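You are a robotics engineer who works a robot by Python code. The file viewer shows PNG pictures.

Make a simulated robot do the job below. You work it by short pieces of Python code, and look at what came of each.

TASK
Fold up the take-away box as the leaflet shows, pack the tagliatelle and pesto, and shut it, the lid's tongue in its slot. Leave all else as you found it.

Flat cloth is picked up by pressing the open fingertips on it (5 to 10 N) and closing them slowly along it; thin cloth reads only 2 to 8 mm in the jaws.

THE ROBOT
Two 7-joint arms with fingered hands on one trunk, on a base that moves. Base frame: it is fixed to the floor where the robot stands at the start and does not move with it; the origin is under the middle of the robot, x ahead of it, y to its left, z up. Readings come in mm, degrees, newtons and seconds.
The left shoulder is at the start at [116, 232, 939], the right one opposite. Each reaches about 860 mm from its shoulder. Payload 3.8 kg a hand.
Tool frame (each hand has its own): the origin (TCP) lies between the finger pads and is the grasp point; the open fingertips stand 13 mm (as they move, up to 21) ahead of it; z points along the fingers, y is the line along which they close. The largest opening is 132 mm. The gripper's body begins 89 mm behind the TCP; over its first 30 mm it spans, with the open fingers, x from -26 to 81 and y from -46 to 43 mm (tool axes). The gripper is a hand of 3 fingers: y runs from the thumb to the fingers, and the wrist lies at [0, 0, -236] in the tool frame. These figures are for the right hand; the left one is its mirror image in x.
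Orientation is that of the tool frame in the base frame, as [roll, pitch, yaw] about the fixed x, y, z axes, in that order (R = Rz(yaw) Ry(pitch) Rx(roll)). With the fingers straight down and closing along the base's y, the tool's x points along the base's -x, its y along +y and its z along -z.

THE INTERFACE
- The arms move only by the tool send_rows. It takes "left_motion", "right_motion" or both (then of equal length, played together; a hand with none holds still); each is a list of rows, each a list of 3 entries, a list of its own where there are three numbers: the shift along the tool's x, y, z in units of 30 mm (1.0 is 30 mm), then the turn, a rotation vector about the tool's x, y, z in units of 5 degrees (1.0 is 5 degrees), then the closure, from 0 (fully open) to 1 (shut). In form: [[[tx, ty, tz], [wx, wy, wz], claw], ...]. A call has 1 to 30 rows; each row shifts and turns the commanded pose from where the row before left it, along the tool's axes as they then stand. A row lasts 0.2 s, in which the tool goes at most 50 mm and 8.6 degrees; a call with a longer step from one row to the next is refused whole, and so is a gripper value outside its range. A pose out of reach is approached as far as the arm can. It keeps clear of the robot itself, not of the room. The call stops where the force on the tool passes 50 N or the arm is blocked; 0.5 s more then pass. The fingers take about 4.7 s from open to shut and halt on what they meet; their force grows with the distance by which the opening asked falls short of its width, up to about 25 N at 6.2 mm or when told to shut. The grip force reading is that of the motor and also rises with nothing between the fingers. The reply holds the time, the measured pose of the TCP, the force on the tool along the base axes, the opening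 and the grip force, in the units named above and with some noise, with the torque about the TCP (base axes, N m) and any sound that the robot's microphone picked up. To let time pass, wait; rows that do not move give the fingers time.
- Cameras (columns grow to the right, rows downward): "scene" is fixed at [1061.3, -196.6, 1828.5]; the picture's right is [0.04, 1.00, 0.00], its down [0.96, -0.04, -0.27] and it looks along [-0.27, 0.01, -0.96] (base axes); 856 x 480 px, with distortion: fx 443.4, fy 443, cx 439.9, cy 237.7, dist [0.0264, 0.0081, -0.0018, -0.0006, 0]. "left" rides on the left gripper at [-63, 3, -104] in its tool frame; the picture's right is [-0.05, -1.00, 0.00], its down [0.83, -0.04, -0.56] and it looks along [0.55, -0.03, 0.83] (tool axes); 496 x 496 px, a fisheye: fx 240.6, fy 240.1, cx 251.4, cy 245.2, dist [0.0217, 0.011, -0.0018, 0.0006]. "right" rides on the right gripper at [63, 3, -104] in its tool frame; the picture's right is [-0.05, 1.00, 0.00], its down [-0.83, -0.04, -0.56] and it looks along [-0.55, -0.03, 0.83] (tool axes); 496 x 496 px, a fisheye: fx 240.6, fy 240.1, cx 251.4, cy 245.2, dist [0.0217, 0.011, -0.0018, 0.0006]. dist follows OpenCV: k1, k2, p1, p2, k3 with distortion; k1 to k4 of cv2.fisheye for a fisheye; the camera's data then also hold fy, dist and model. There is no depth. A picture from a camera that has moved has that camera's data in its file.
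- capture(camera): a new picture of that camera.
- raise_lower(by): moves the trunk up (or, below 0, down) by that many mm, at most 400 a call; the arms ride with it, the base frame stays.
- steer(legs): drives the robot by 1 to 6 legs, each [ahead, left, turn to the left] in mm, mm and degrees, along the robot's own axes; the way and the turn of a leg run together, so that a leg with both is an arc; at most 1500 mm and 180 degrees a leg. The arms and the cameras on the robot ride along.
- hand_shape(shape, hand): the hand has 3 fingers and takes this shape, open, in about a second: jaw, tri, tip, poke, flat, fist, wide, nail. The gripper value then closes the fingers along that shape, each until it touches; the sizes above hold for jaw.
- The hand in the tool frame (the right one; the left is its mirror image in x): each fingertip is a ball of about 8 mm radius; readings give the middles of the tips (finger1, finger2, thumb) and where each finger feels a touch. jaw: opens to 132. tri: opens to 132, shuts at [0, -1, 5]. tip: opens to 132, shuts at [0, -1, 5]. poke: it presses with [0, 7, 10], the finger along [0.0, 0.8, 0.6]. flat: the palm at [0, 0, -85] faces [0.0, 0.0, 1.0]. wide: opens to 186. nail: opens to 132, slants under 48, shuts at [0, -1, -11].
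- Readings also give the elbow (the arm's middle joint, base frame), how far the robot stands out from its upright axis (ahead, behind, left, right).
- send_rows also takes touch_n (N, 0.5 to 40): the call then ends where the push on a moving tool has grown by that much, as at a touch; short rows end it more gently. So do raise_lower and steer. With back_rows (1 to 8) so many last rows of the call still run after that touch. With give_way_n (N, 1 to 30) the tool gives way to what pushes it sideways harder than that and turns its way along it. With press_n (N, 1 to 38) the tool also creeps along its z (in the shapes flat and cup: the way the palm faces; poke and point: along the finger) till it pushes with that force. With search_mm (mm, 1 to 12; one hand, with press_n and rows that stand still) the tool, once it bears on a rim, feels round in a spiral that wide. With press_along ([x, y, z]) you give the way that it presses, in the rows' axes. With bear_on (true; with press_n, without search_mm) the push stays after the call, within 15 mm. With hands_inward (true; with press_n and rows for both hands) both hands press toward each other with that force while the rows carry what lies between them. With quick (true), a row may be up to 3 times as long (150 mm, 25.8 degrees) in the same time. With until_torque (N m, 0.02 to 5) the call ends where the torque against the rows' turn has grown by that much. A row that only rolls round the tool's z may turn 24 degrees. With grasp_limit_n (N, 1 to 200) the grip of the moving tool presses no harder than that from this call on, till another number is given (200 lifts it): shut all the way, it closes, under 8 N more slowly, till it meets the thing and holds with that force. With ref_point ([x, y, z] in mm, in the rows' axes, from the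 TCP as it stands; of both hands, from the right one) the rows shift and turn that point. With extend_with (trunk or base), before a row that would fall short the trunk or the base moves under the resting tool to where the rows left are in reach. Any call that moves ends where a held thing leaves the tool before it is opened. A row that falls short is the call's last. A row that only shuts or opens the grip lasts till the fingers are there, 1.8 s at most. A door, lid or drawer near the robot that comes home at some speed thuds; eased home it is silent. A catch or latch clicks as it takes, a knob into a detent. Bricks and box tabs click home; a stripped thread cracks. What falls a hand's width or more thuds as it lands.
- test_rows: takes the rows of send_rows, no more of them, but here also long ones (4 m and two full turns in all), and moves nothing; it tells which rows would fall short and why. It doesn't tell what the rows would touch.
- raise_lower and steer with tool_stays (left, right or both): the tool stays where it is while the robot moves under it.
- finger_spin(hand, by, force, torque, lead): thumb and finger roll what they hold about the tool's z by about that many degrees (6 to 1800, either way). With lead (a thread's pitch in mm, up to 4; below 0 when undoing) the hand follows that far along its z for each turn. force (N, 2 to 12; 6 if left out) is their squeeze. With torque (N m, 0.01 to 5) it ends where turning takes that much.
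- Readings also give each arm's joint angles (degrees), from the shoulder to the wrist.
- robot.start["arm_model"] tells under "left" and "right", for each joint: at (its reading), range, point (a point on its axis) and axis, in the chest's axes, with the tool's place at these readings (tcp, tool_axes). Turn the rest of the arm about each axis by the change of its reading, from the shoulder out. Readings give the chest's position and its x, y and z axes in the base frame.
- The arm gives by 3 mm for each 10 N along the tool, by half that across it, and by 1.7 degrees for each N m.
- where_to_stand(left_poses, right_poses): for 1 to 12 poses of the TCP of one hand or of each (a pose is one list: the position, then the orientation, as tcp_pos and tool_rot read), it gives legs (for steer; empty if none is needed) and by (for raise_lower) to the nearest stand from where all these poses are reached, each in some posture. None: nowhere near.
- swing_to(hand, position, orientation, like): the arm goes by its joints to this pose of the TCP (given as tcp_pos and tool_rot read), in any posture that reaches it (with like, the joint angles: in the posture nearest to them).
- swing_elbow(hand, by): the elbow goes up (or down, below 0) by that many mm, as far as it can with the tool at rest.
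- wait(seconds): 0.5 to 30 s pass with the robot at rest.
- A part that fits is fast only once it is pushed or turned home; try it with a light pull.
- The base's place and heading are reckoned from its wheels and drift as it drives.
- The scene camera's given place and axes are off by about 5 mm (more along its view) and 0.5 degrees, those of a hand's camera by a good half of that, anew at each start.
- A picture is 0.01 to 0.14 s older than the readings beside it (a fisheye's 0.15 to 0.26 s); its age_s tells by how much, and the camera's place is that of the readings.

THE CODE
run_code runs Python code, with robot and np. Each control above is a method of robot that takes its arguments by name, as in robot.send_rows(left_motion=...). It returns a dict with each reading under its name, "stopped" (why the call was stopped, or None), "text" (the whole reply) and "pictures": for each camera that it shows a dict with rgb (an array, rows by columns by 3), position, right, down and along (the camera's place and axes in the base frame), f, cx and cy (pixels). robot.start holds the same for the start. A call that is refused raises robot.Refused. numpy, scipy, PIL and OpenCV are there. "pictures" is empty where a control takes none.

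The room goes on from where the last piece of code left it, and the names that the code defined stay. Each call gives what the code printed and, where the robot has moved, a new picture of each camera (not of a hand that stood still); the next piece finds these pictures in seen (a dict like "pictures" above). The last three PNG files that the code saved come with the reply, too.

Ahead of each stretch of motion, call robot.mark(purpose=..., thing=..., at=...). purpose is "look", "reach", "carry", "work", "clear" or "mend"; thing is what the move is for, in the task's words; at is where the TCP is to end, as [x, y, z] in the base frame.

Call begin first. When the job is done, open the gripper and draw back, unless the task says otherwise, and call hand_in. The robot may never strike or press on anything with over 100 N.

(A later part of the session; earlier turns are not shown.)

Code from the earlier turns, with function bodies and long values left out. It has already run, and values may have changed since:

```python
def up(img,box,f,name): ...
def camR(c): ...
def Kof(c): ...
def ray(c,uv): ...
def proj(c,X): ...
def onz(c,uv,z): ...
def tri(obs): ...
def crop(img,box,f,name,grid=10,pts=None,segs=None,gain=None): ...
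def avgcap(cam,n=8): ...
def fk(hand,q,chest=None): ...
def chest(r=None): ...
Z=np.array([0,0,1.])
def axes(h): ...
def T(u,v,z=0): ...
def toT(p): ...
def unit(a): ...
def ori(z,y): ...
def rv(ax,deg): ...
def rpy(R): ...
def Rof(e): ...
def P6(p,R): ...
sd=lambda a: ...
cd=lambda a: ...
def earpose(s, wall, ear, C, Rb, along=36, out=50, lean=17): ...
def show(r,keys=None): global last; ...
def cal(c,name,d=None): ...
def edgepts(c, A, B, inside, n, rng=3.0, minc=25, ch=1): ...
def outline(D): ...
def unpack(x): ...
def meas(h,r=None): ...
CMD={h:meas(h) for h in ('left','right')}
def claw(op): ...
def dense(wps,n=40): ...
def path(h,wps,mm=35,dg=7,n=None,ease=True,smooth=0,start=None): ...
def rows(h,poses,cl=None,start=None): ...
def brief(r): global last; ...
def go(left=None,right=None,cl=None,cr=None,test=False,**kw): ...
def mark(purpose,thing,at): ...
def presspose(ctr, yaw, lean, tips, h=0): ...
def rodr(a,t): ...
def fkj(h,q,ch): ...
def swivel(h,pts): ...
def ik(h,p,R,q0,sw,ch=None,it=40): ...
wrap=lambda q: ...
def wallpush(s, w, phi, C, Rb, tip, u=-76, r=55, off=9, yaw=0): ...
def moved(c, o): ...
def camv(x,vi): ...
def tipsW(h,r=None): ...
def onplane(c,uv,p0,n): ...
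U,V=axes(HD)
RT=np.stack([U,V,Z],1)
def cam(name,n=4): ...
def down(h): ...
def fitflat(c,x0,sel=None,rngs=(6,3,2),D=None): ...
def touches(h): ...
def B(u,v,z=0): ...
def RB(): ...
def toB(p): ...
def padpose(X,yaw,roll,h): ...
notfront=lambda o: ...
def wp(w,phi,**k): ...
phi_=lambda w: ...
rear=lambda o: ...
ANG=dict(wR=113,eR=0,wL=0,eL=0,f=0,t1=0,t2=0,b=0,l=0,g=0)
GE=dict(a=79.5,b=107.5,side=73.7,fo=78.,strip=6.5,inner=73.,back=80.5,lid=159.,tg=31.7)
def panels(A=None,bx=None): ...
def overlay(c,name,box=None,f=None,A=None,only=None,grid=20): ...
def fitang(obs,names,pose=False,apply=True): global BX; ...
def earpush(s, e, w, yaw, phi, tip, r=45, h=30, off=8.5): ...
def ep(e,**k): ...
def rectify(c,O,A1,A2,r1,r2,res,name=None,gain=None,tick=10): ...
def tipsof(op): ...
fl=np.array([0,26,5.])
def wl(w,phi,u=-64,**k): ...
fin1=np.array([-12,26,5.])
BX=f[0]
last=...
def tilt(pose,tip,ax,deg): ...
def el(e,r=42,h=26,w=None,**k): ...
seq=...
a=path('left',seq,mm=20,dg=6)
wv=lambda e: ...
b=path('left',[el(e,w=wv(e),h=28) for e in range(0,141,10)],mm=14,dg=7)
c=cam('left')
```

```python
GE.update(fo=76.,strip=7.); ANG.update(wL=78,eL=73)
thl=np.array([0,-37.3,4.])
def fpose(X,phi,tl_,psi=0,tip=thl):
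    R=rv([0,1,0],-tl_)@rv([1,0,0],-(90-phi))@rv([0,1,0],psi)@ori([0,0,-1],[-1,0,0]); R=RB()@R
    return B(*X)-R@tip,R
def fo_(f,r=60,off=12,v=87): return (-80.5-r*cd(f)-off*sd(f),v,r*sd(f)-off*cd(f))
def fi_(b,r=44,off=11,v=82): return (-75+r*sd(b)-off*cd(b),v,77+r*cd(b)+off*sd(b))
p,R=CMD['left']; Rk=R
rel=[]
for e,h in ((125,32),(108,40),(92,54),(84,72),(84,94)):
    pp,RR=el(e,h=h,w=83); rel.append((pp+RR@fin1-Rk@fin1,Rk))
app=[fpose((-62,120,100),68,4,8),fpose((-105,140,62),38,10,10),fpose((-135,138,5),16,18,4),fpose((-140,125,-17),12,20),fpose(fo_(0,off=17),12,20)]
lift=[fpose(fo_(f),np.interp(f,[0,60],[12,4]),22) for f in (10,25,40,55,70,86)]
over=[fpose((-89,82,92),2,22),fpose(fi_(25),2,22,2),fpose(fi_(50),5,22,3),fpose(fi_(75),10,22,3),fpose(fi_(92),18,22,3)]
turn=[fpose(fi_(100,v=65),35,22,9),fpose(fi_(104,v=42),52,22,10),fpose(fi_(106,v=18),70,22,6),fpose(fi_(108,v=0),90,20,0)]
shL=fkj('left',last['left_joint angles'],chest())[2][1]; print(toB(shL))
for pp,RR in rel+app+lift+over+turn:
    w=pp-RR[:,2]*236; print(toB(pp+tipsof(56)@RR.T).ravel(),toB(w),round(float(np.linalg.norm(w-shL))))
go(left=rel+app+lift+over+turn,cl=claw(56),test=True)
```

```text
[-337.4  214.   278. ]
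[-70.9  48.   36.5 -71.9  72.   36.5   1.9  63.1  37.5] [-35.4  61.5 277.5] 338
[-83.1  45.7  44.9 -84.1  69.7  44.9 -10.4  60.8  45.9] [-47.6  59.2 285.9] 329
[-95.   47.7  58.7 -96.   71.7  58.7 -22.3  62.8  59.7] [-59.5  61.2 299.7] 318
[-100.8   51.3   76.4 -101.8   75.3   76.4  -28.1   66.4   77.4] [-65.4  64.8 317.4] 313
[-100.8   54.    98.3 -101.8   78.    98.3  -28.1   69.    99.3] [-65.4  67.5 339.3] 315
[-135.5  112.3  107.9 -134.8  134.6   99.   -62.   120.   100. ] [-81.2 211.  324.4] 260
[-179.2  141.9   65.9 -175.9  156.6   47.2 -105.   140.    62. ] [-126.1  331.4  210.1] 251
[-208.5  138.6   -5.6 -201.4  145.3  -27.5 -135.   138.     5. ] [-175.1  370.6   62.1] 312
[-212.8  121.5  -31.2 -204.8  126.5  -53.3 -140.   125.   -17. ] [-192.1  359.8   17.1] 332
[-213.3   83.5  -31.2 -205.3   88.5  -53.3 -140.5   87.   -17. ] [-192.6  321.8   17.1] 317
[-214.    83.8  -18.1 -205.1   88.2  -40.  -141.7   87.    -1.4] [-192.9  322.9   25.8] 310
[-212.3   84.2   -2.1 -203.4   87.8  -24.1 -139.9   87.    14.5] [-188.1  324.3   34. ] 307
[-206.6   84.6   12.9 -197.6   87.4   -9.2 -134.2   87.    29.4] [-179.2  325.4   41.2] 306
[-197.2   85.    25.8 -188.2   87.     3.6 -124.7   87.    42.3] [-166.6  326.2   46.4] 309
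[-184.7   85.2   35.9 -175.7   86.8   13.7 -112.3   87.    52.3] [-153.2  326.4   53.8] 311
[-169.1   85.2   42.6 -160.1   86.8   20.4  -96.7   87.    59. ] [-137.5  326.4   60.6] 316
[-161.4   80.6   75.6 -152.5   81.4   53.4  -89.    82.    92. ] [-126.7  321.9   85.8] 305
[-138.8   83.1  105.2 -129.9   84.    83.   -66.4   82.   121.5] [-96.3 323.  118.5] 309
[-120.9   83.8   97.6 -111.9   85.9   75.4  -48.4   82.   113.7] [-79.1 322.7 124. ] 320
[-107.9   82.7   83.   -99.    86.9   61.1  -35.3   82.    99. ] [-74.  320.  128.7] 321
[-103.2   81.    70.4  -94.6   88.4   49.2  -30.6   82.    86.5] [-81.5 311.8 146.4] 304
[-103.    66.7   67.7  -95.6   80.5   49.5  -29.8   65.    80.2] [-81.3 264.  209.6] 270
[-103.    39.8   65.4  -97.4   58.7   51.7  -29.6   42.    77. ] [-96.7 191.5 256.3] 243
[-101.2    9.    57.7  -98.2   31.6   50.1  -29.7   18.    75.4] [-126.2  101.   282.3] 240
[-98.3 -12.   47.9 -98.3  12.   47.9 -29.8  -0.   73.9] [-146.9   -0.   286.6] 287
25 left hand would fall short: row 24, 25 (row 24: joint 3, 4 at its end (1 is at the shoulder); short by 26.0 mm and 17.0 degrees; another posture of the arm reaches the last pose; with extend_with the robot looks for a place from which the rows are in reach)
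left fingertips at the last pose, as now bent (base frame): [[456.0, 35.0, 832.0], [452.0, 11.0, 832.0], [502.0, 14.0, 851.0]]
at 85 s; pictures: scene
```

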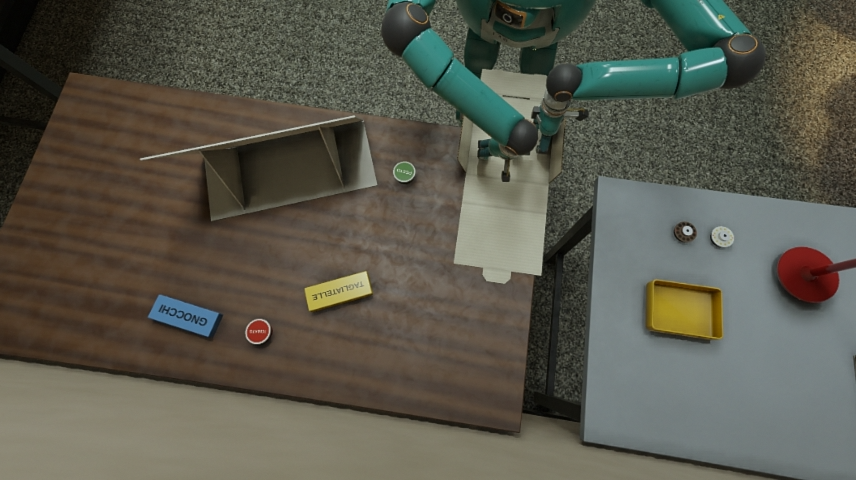

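```python
app=[fpose((-58,120,102),68,2,9),fpose((-100,142,64),38,8,12),fpose((-135,138,5),16,18,4),fpose((-140,122,-17),12,20)]
a1=path('left',rel,mm=20,dg=7,ease=False); a2=path('left',app,mm=32,dg=7.5,start=a1[-1],ease=False)
a=a1+a2
go(left=a,test=True)
mark('reach','take-away box: front wall',a[-1][0])
r=go(left=a,cl=[claw(36)]*3+[claw(56)]*(len(a)-3)); touches('left'); print(toB(tipsW('left')))
overlay(cam('left'),'a.png'); overlay(cam('right'),'b.png',(0,100,496,400))
```

```text
17 every row is in reach
left fingertips at the last pose, as now bent (base frame): [[372.0, 164.0, 731.0], [363.0, 161.0, 753.0], [417.0, 154.0, 760.0]]
t 88.6 stopped: None ["left joints allow a turn about the tool's z of: [160.0, -290.0]"] chest [155.8, 59.7, 1051.2]
  left T [-483.4  197.6  -29.2] err [ 1.9 -0.6 -0.2] [0.2 0.  0.4] F [ 0.4  0.2 -0.7] M [0.03, -0.03, -0.03] op 55.6 0.0 
     q [71.4, 93.6, -108.5, 129.2, 29.2, 39.0, -106.7] elbowT [-547.7  594.5  259.6] tips [[-11.5, 35.1, 5.4], [12.0, 35.2, 5.4], [0.6, -37.0, 3.9]] {"left joints allow a turn about the tool's z of": [160.0, -290.0]}
  right T [-291.    46.5   17.1] err [ 0.5 -0.2 -0.7] [ 0.  -0.1  0.3] F [-1.5 -0.9 19.6] M [0.27, -0.08, 0.09] op 55.9 0.1 
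     q [132.7, 32.7, -107.4, 82.4, 127.7, -77.3, 147.6] elbowT [-334.9 -178.7  353.1] tips [[11.9, 35.9, 5.3], [-12.2, 35.9, 5.0], [0.3, -36.5, 3.6]] {'right_still pressing with': 20, 'right_touch': [[16.2, 36.2, 14.0], None, [4.9, -40.4, 14.1]]}
[[-202.2  122.3  -52.8]
 [-210.1  117.3  -31.3]
 [-138.6  121.6  -16.8]]
at 89 s; pictures: scene, left, a.png, b.png
```

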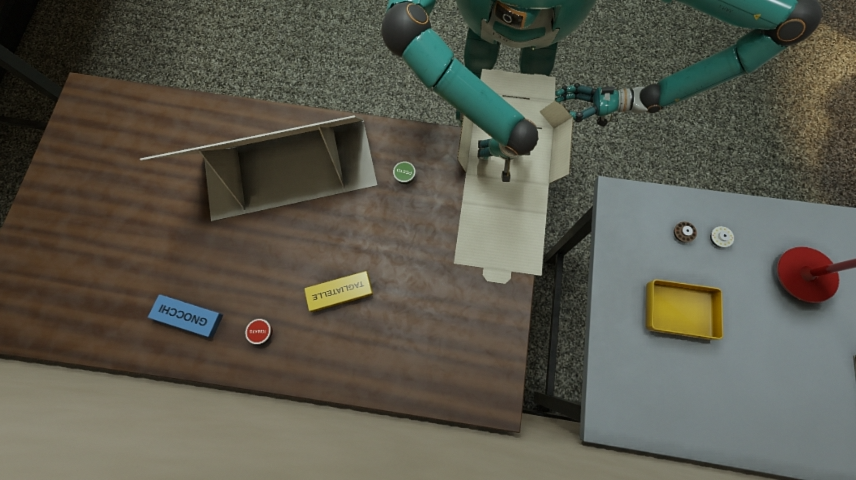

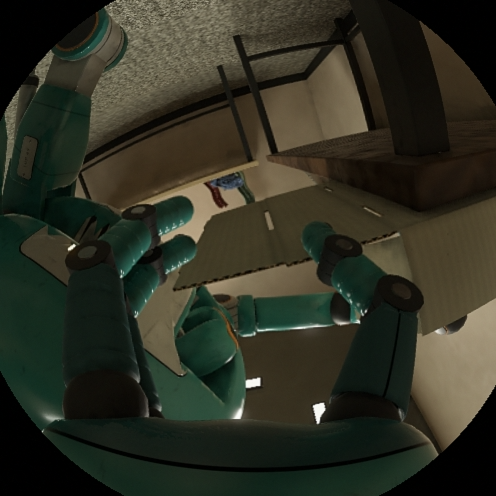

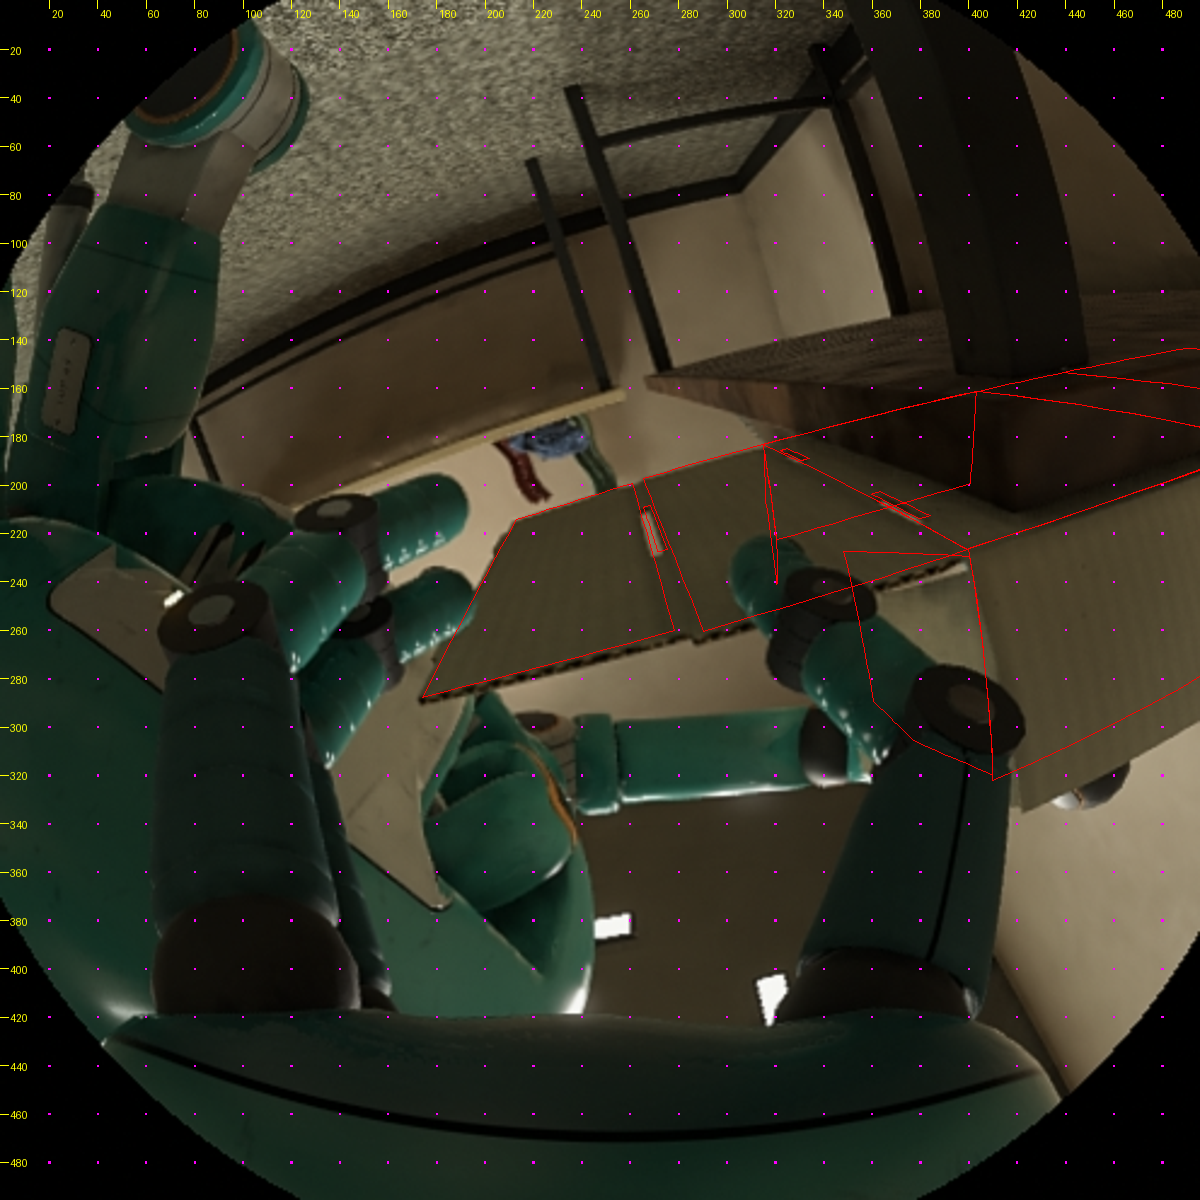

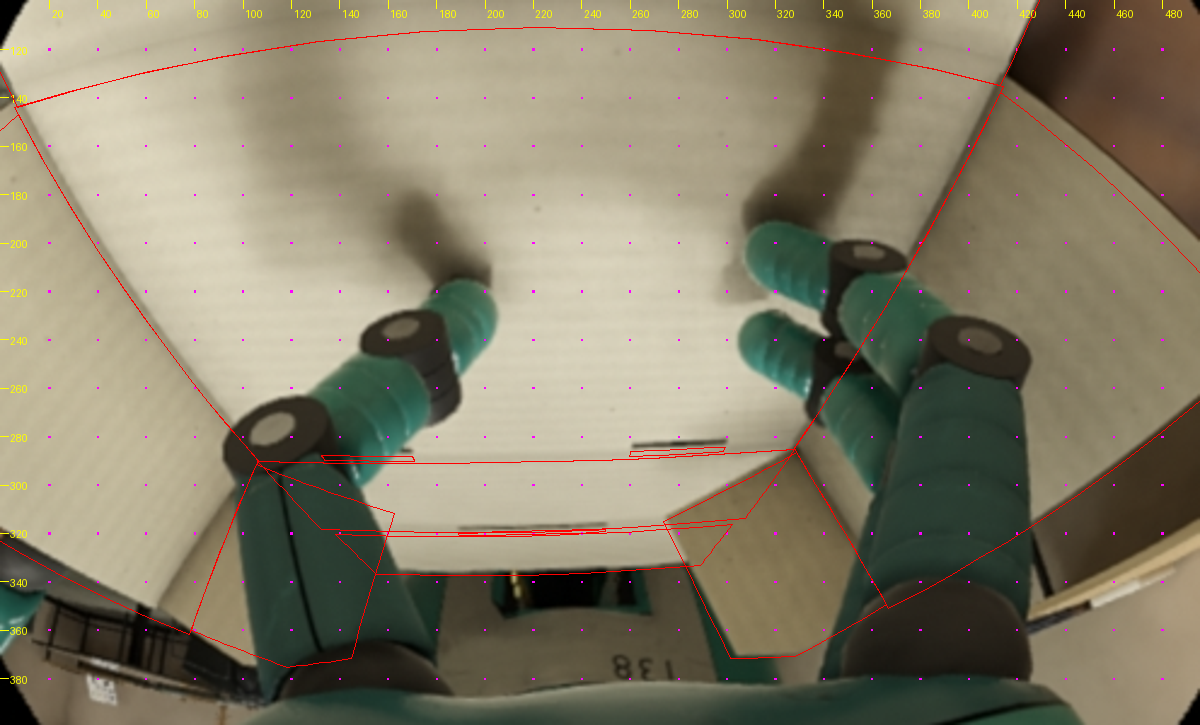

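```python
cs=cam('scene',8); cl_=cam('left'); cr_=cam('right')
fitang([(cl_,'wL',3,(422,335)),(cr_,'wL',3,(66,350))],['wL'])
overlay(cs,'a.png',(440,60,620,200),f=7,grid=10); crop(cs['rgb'],(440,60,620,200),7,'b.png')
```

```text
{'wL': 63.1} [] res [ 1.6 -3.9 -2.7  2.5]
at 89 s; pictures: a.png, b.png
```

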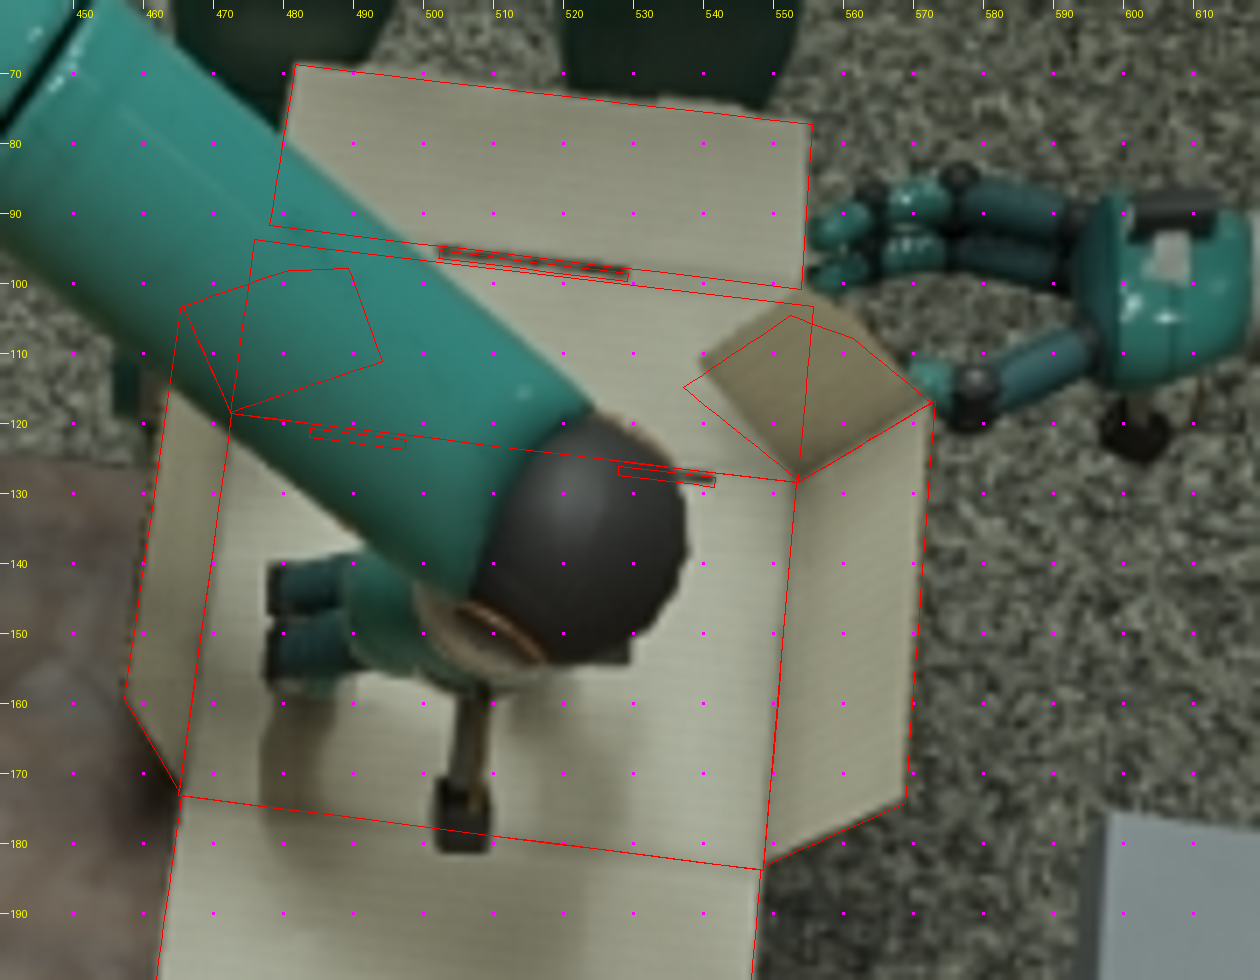

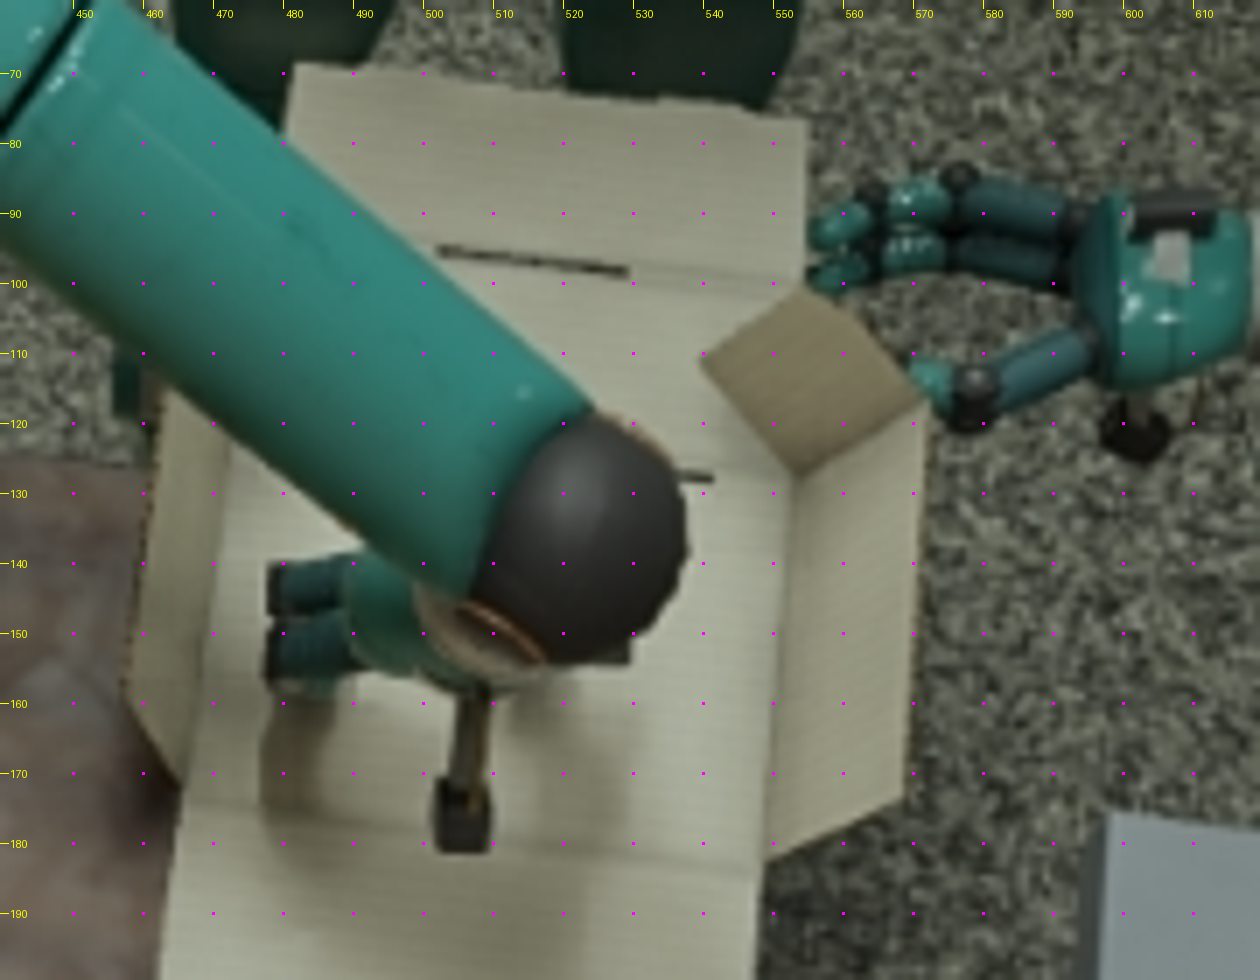

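```python
ANG.update(eL=62)
a=path('left',[fpose(fo_(0,off=17),12,20)]+lift[:-1]+[fpose(fo_(84),4,22)],mm=14,dg=5)
mark('work','take-away box: front wall',a[-1][0])
r=go(left=a); touches('left'); touches('right')
cs=cam('scene'); f=fitflat(cs,BX,rear); print(f); BX=f[0]
ANG.update(f=84,eL=85,eR=85)
overlay(cam('left'),'a.png'); crop(cam('right')['rgb'],(0,150,496,420),2.5,'b.png',grid=20); overlay(cs,'c.png',(440,50,620,200),f=6,grid=10)
```

```text
t 91.2 stopped: None ["left joints allow a turn about the tool's z of: [170.0, -280.0]"] chest [155.8, 60.0, 1051.2]
  left T [-443.5  164.5   43.8] err [-0.3  1.  -0.9] [-0.2 -0.2  0.6] F [-5.2  2.  -2.1] M [-0.08, -0.03, 0.24] op 54.6 0.1 
     q [80.4, 94.0, -104.5, 131.9, 29.4, 41.7, -97.3] elbowT [-526.2  588.3  277.2] tips [[-11.5, 35.1, 5.4], [12.0, 35.2, 5.4], [-0.1, -36.8, 5.1]] {'left_touch': [None, None, [-3.3, -65.5, -44.9]], "left joints allow a turn about the tool's z of": [170.0, -280.0]}
  right T [-290.3   47.8   18.3] err [1.1 1.  0.5] [-0.1 -0.4 -0.4] F [ 2.5 -0.1 18.6] M [0.4, -0.1, -0.15] op 56.6 0.1 
     q [132.8, 32.6, -107.4, 82.2, 127.7, -77.2, 148.0] elbowT [-338.7 -178.6  359.1] tips [[11.9, 35.9, 5.3], [-12.2, 35.9, 5.0], [-0.7, -36.9, 3.7]] {'right_still pressing with': 20, 'right_touch': [[16.7, 36.4, 13.7], None, [4.3, -41.9, 14.3]]}
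   touch left [ -3.2 -28.7 -50. ] 57.7 T [-383.5  210.5   68.2]
   touch right [4.8 0.5 8.4] 9.7 T [-274.9   11.9    2. ]
   touch right [ 5.  -5.  10.6] 12.7 T [-295.4   88.4    1.1]
(array([-306. ,   75.1,   -1. ]), 66, 0.1)
at 91 s; pictures: scene, left, a.png, b.png, c.png
```

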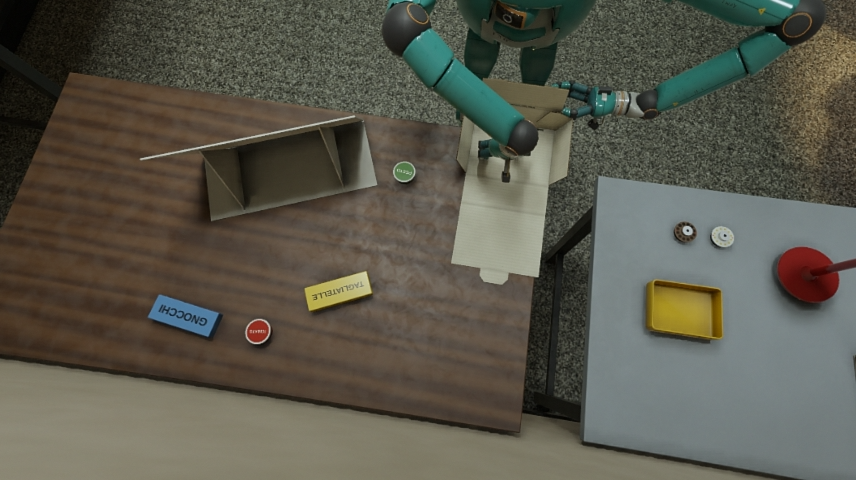

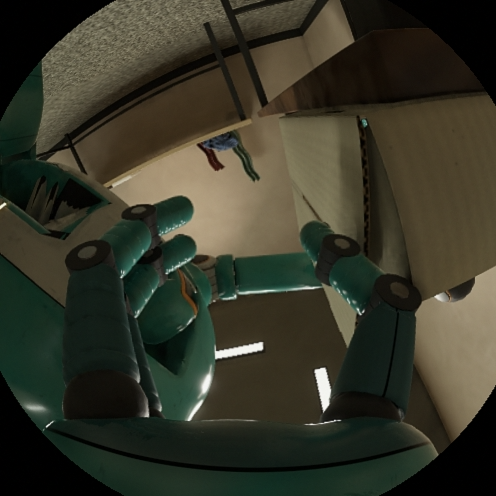

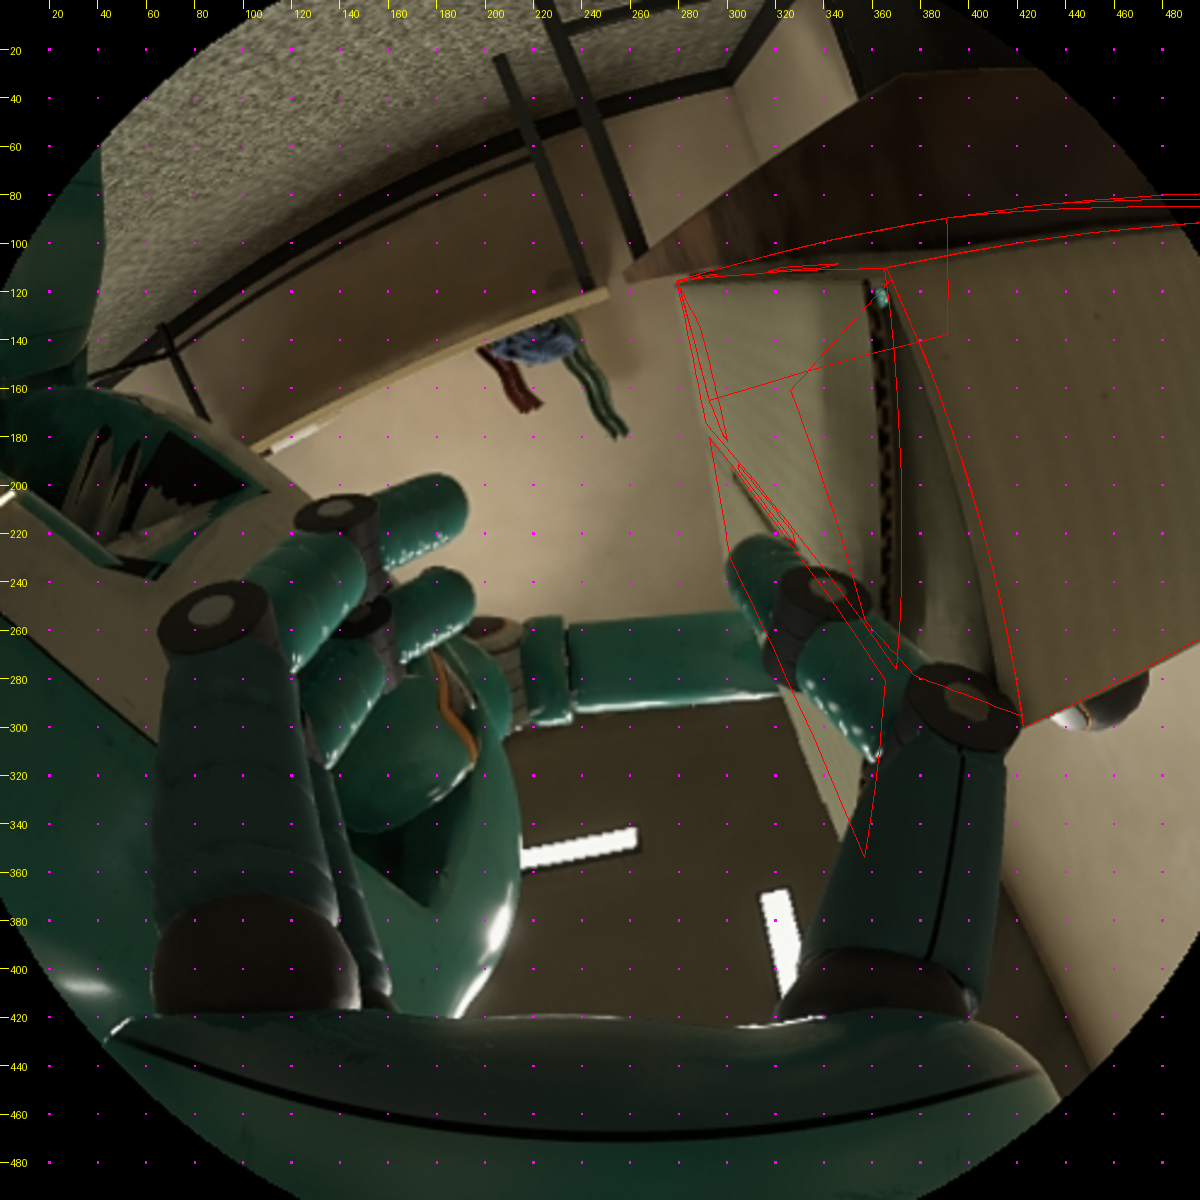

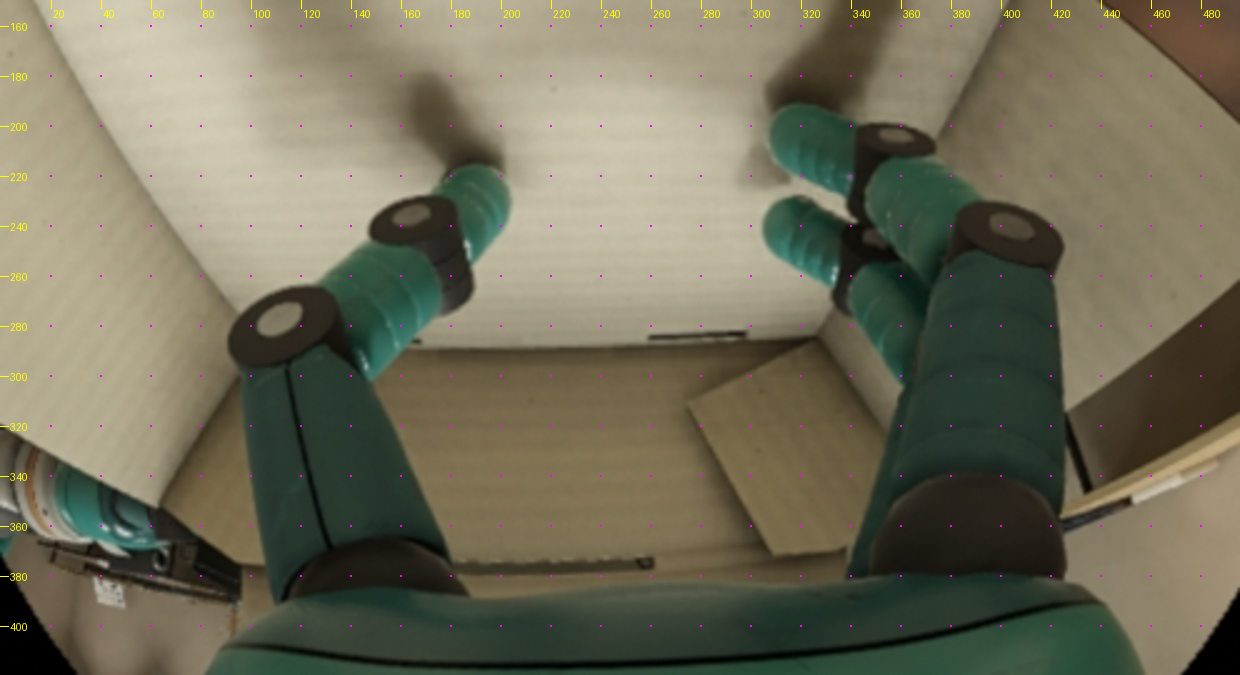

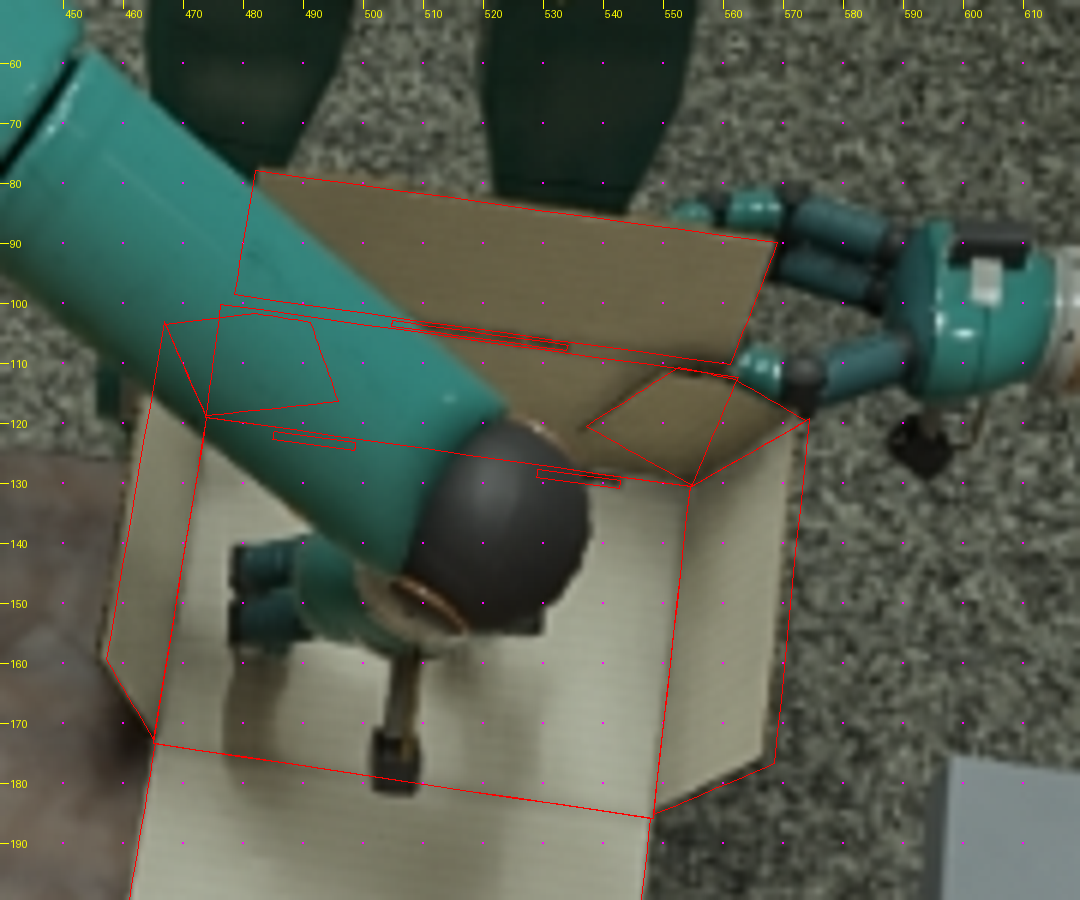

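```python
p,R=CMD['left']; Rb=RB()
a=path('left',[(p+Rb@[0,-14,4],R),(p+Rb@[0,-30,6],R)],mm=10)
mark('work','take-away box: left side wall',a[-1][0])
r=go(left=a); touches('left')
cs=cam('scene'); f=fitflat(cs,BX,rear); print(f); BX=f[0]
overlay(cam('left'),'a.png',A=dict(wL=88))
```

```text
t 92.7 stopped: None ["left joints allow a turn about the tool's z of: [170.0, -290.0]"] chest [155.8, 60.0, 1051.3]
  left T [-443.1  134.4   51.2] err [0.7 0.9 0.5] [-0.4 -0.5  1. ] F [-5.4  2.8  0.2] M [-0.07, -0.17, 0.42] op 57.0 0.0 
     q [79.1, 90.6, -100.7, 135.1, 35.0, 35.4, -101.7] elbowT [-519.8  586.5  263.4] tips [[-11.5, 35.1, 5.4], [12.0, 35.2, 5.4], [-0.4, -37.8, 3.7]] {'left_touch': [None, None, [-4.5, -68.1, -47.4]], "left joints allow a turn about the tool's z of": [170.0, -290.0]}
  right T [-289.9   47.7   18.1] err [1.5 1.  0.3] [-0.2 -0.5 -0.3] F [ 2.7 -0.3 17.6] M [0.13, -0.14, -0.16] op 56.2 0.0 
     q [132.8, 32.6, -107.5, 82.1, 127.6, -77.2, 148.1] elbowT [-338.1 -180.2  354.4] tips [[11.9, 35.9, 5.3], [-12.2, 35.9, 5.0], [-0.7, -36.9, 3.7]] {'right_still pressing with': 20, 'right_touch': [[16.3, 36.2, 14.0], None, [5.6, -41.1, 13.3]]}
   touch left [ -4.1 -30.3 -51.1] 59.5 T [-380.9  183.6   75.9]
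(array([-305.4,   75.1,   -1.3]), 66, 0.08)
at 93 s; pictures: scene, left, a.png
```

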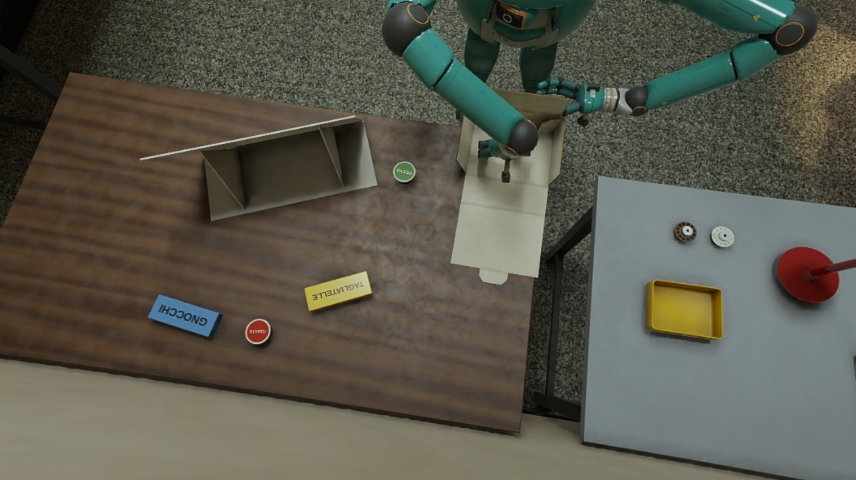

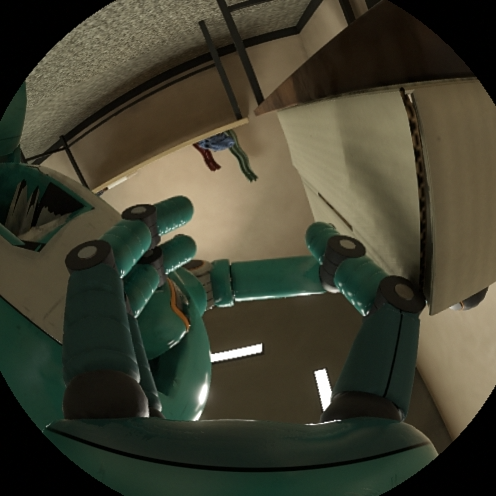

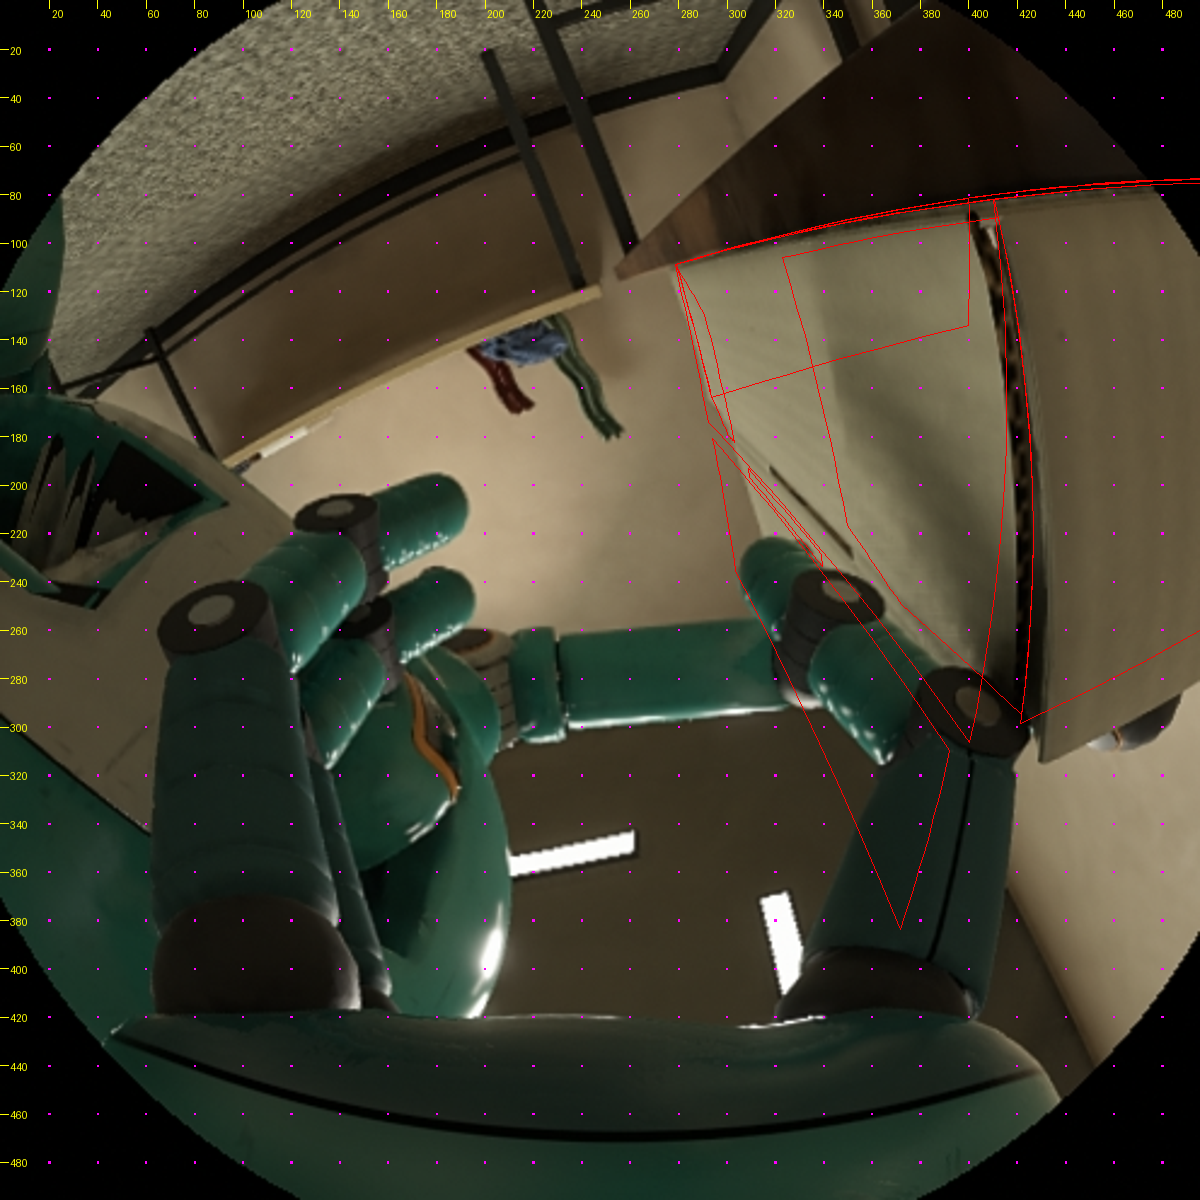

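```python
ANG.update(wL=83,f=88,eL=88,eR=88)
def thumbpts():
    J=np.array([[0,-37.3,4,7.5],[0,-42.5,-17,9],[0,-57,-46,11],[0,-32,-92,13]])
    return np.vstack([np.linspace(J[i],J[i+1],8) for i in range(3)])
def overpose(b,phi,tl_,psi,v,r=44):
    p,R=fpose(fi_(b,r=r,off=0,v=v),phi,tl_,psi); n=np.array([-cd(b),0,sd(b)]); S=thumbpts()
    X=toB(p+S[:,:3]@R.T); rr=np.sqrt(np.clip(S[:,3]**2-np.clip(X[:,1]-102,0,None)**2,0,None))
    d=(X-[-75,0,77])@n-rr; off=1.3-d[rr>0].min()
    return p+RB()@n*off,R
p,R=CMD['left']
over=[overpose(0,2,22,0,68,r=22),overpose(15,2,22,0,76,r=40),overpose(35,3,22,0,78),overpose(55,6,22,0,78),overpose(75,12,22,0,78),overpose(88,18,22,0,76)]
for pp,RR in over: print(toB(pp+tipsof(56)@RR.T).ravel())
a=path('left',[(p+Z*10,R)]+over,mm=12,dg=5)
go(left=a,test=True)
mark('work','take-away box: inner front wall',a[-1][0])
r=go(left=a); touches('left'); touches('right')
cs=cam('scene'); f=fitflat(cs,BX,rear); print(f); BX=f[0]
ANG.update(t1=45,t2=45)
overlay(cam('left'),'a.png'); crop(cam('right')['rgb'],(0,150,496,420),2.5,'b.png',grid=20); overlay(cs,'c.png',(440,50,620,200),f=6,grid=10)
```

```text
[-170.3   66.6   82.6 -161.3   67.4   60.4  -97.8   68.    99. ]
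[-153.6   74.6  103.7 -144.7   75.4   81.5  -81.2   76.   120.1]
[-133.2   76.4  104.3 -124.2   77.6   82.1  -60.7   78.   120.7]
[-116.9   75.8   93.6 -107.9   78.3   71.5  -44.5   78.   110.1]
[-107.1   74.5   80.1  -98.3   79.5   58.4  -34.8   78.    96.9]
[-103.5   71.3   70.2  -94.9   78.8   49.   -31.3   76.    87.3]
13 every row is in reach
left fingertips at the last pose, as now bent (base frame): [[470.0, 105.0, 830.0], [460.0, 99.0, 851.0], [531.0, 88.0, 868.0]]
t 95.7 stopped: None ["left joints allow a turn about the tool's z of: [190.0, -260.0]"] chest [153.4, 59.5, 1054.2]
  left T [-372.8  155.6   80. ] err [-2.8 -0.7  5.5] [-1.  -1.5 -0.7] F [-6.1 -0.7 12.4] M [-0.22, -0.51, -0.1] op 56.8 0.1 
     q [97.5, 97.6, -101.9, 133.1, 19.4, 26.9, -70.9] elbowT [-526.   584.7  318.3] tips [[-11.5, 35.1, 5.4], [12.0, 35.2, 5.4], [0.4, -37.2, 3.3]] {'left_touch': [None, None, [-6.0, -39.5, 9.7]], "left joints allow a turn about the tool's z of": [190.0, -260.0]}
  right T [-289.9   47.5   18. ] err [1.5 0.8 0.2] [ 0.1 -0.6 -0.4] F [ 3.8 -0.4 19.4] M [-0.01, -0.19, -0.15] op 56.6 0.1 
     q [132.5, 32.5, -107.5, 82.0, 127.5, -77.0, 148.0] elbowT [-339.4 -179.3  357.3] tips [[11.9, 35.9, 5.3], [-12.2, 35.9, 5.0], [-0.7, -36.9, 3.7]] {'right_still pressing with': 20, 'right_touch': [[16.0, 35.7, 14.6], None, [3.7, -41.9, 12.7]]}
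   touch left [-6.4 -2.3  6.4] 9.3 T [-333.4  147.    87.9]
   touch right [ 4.1 -0.2  9.3] 10.2 T [-275.5   12.2    1. ]
   touch right [ 4.4 -5.   9. ] 11.2 T [-295.    88.3    2.5]
(array([-305.4,   75.2,   -1.3]), 66, 0.07)
at 96 s; pictures: scene, left, a.png, b.png, c.png
```

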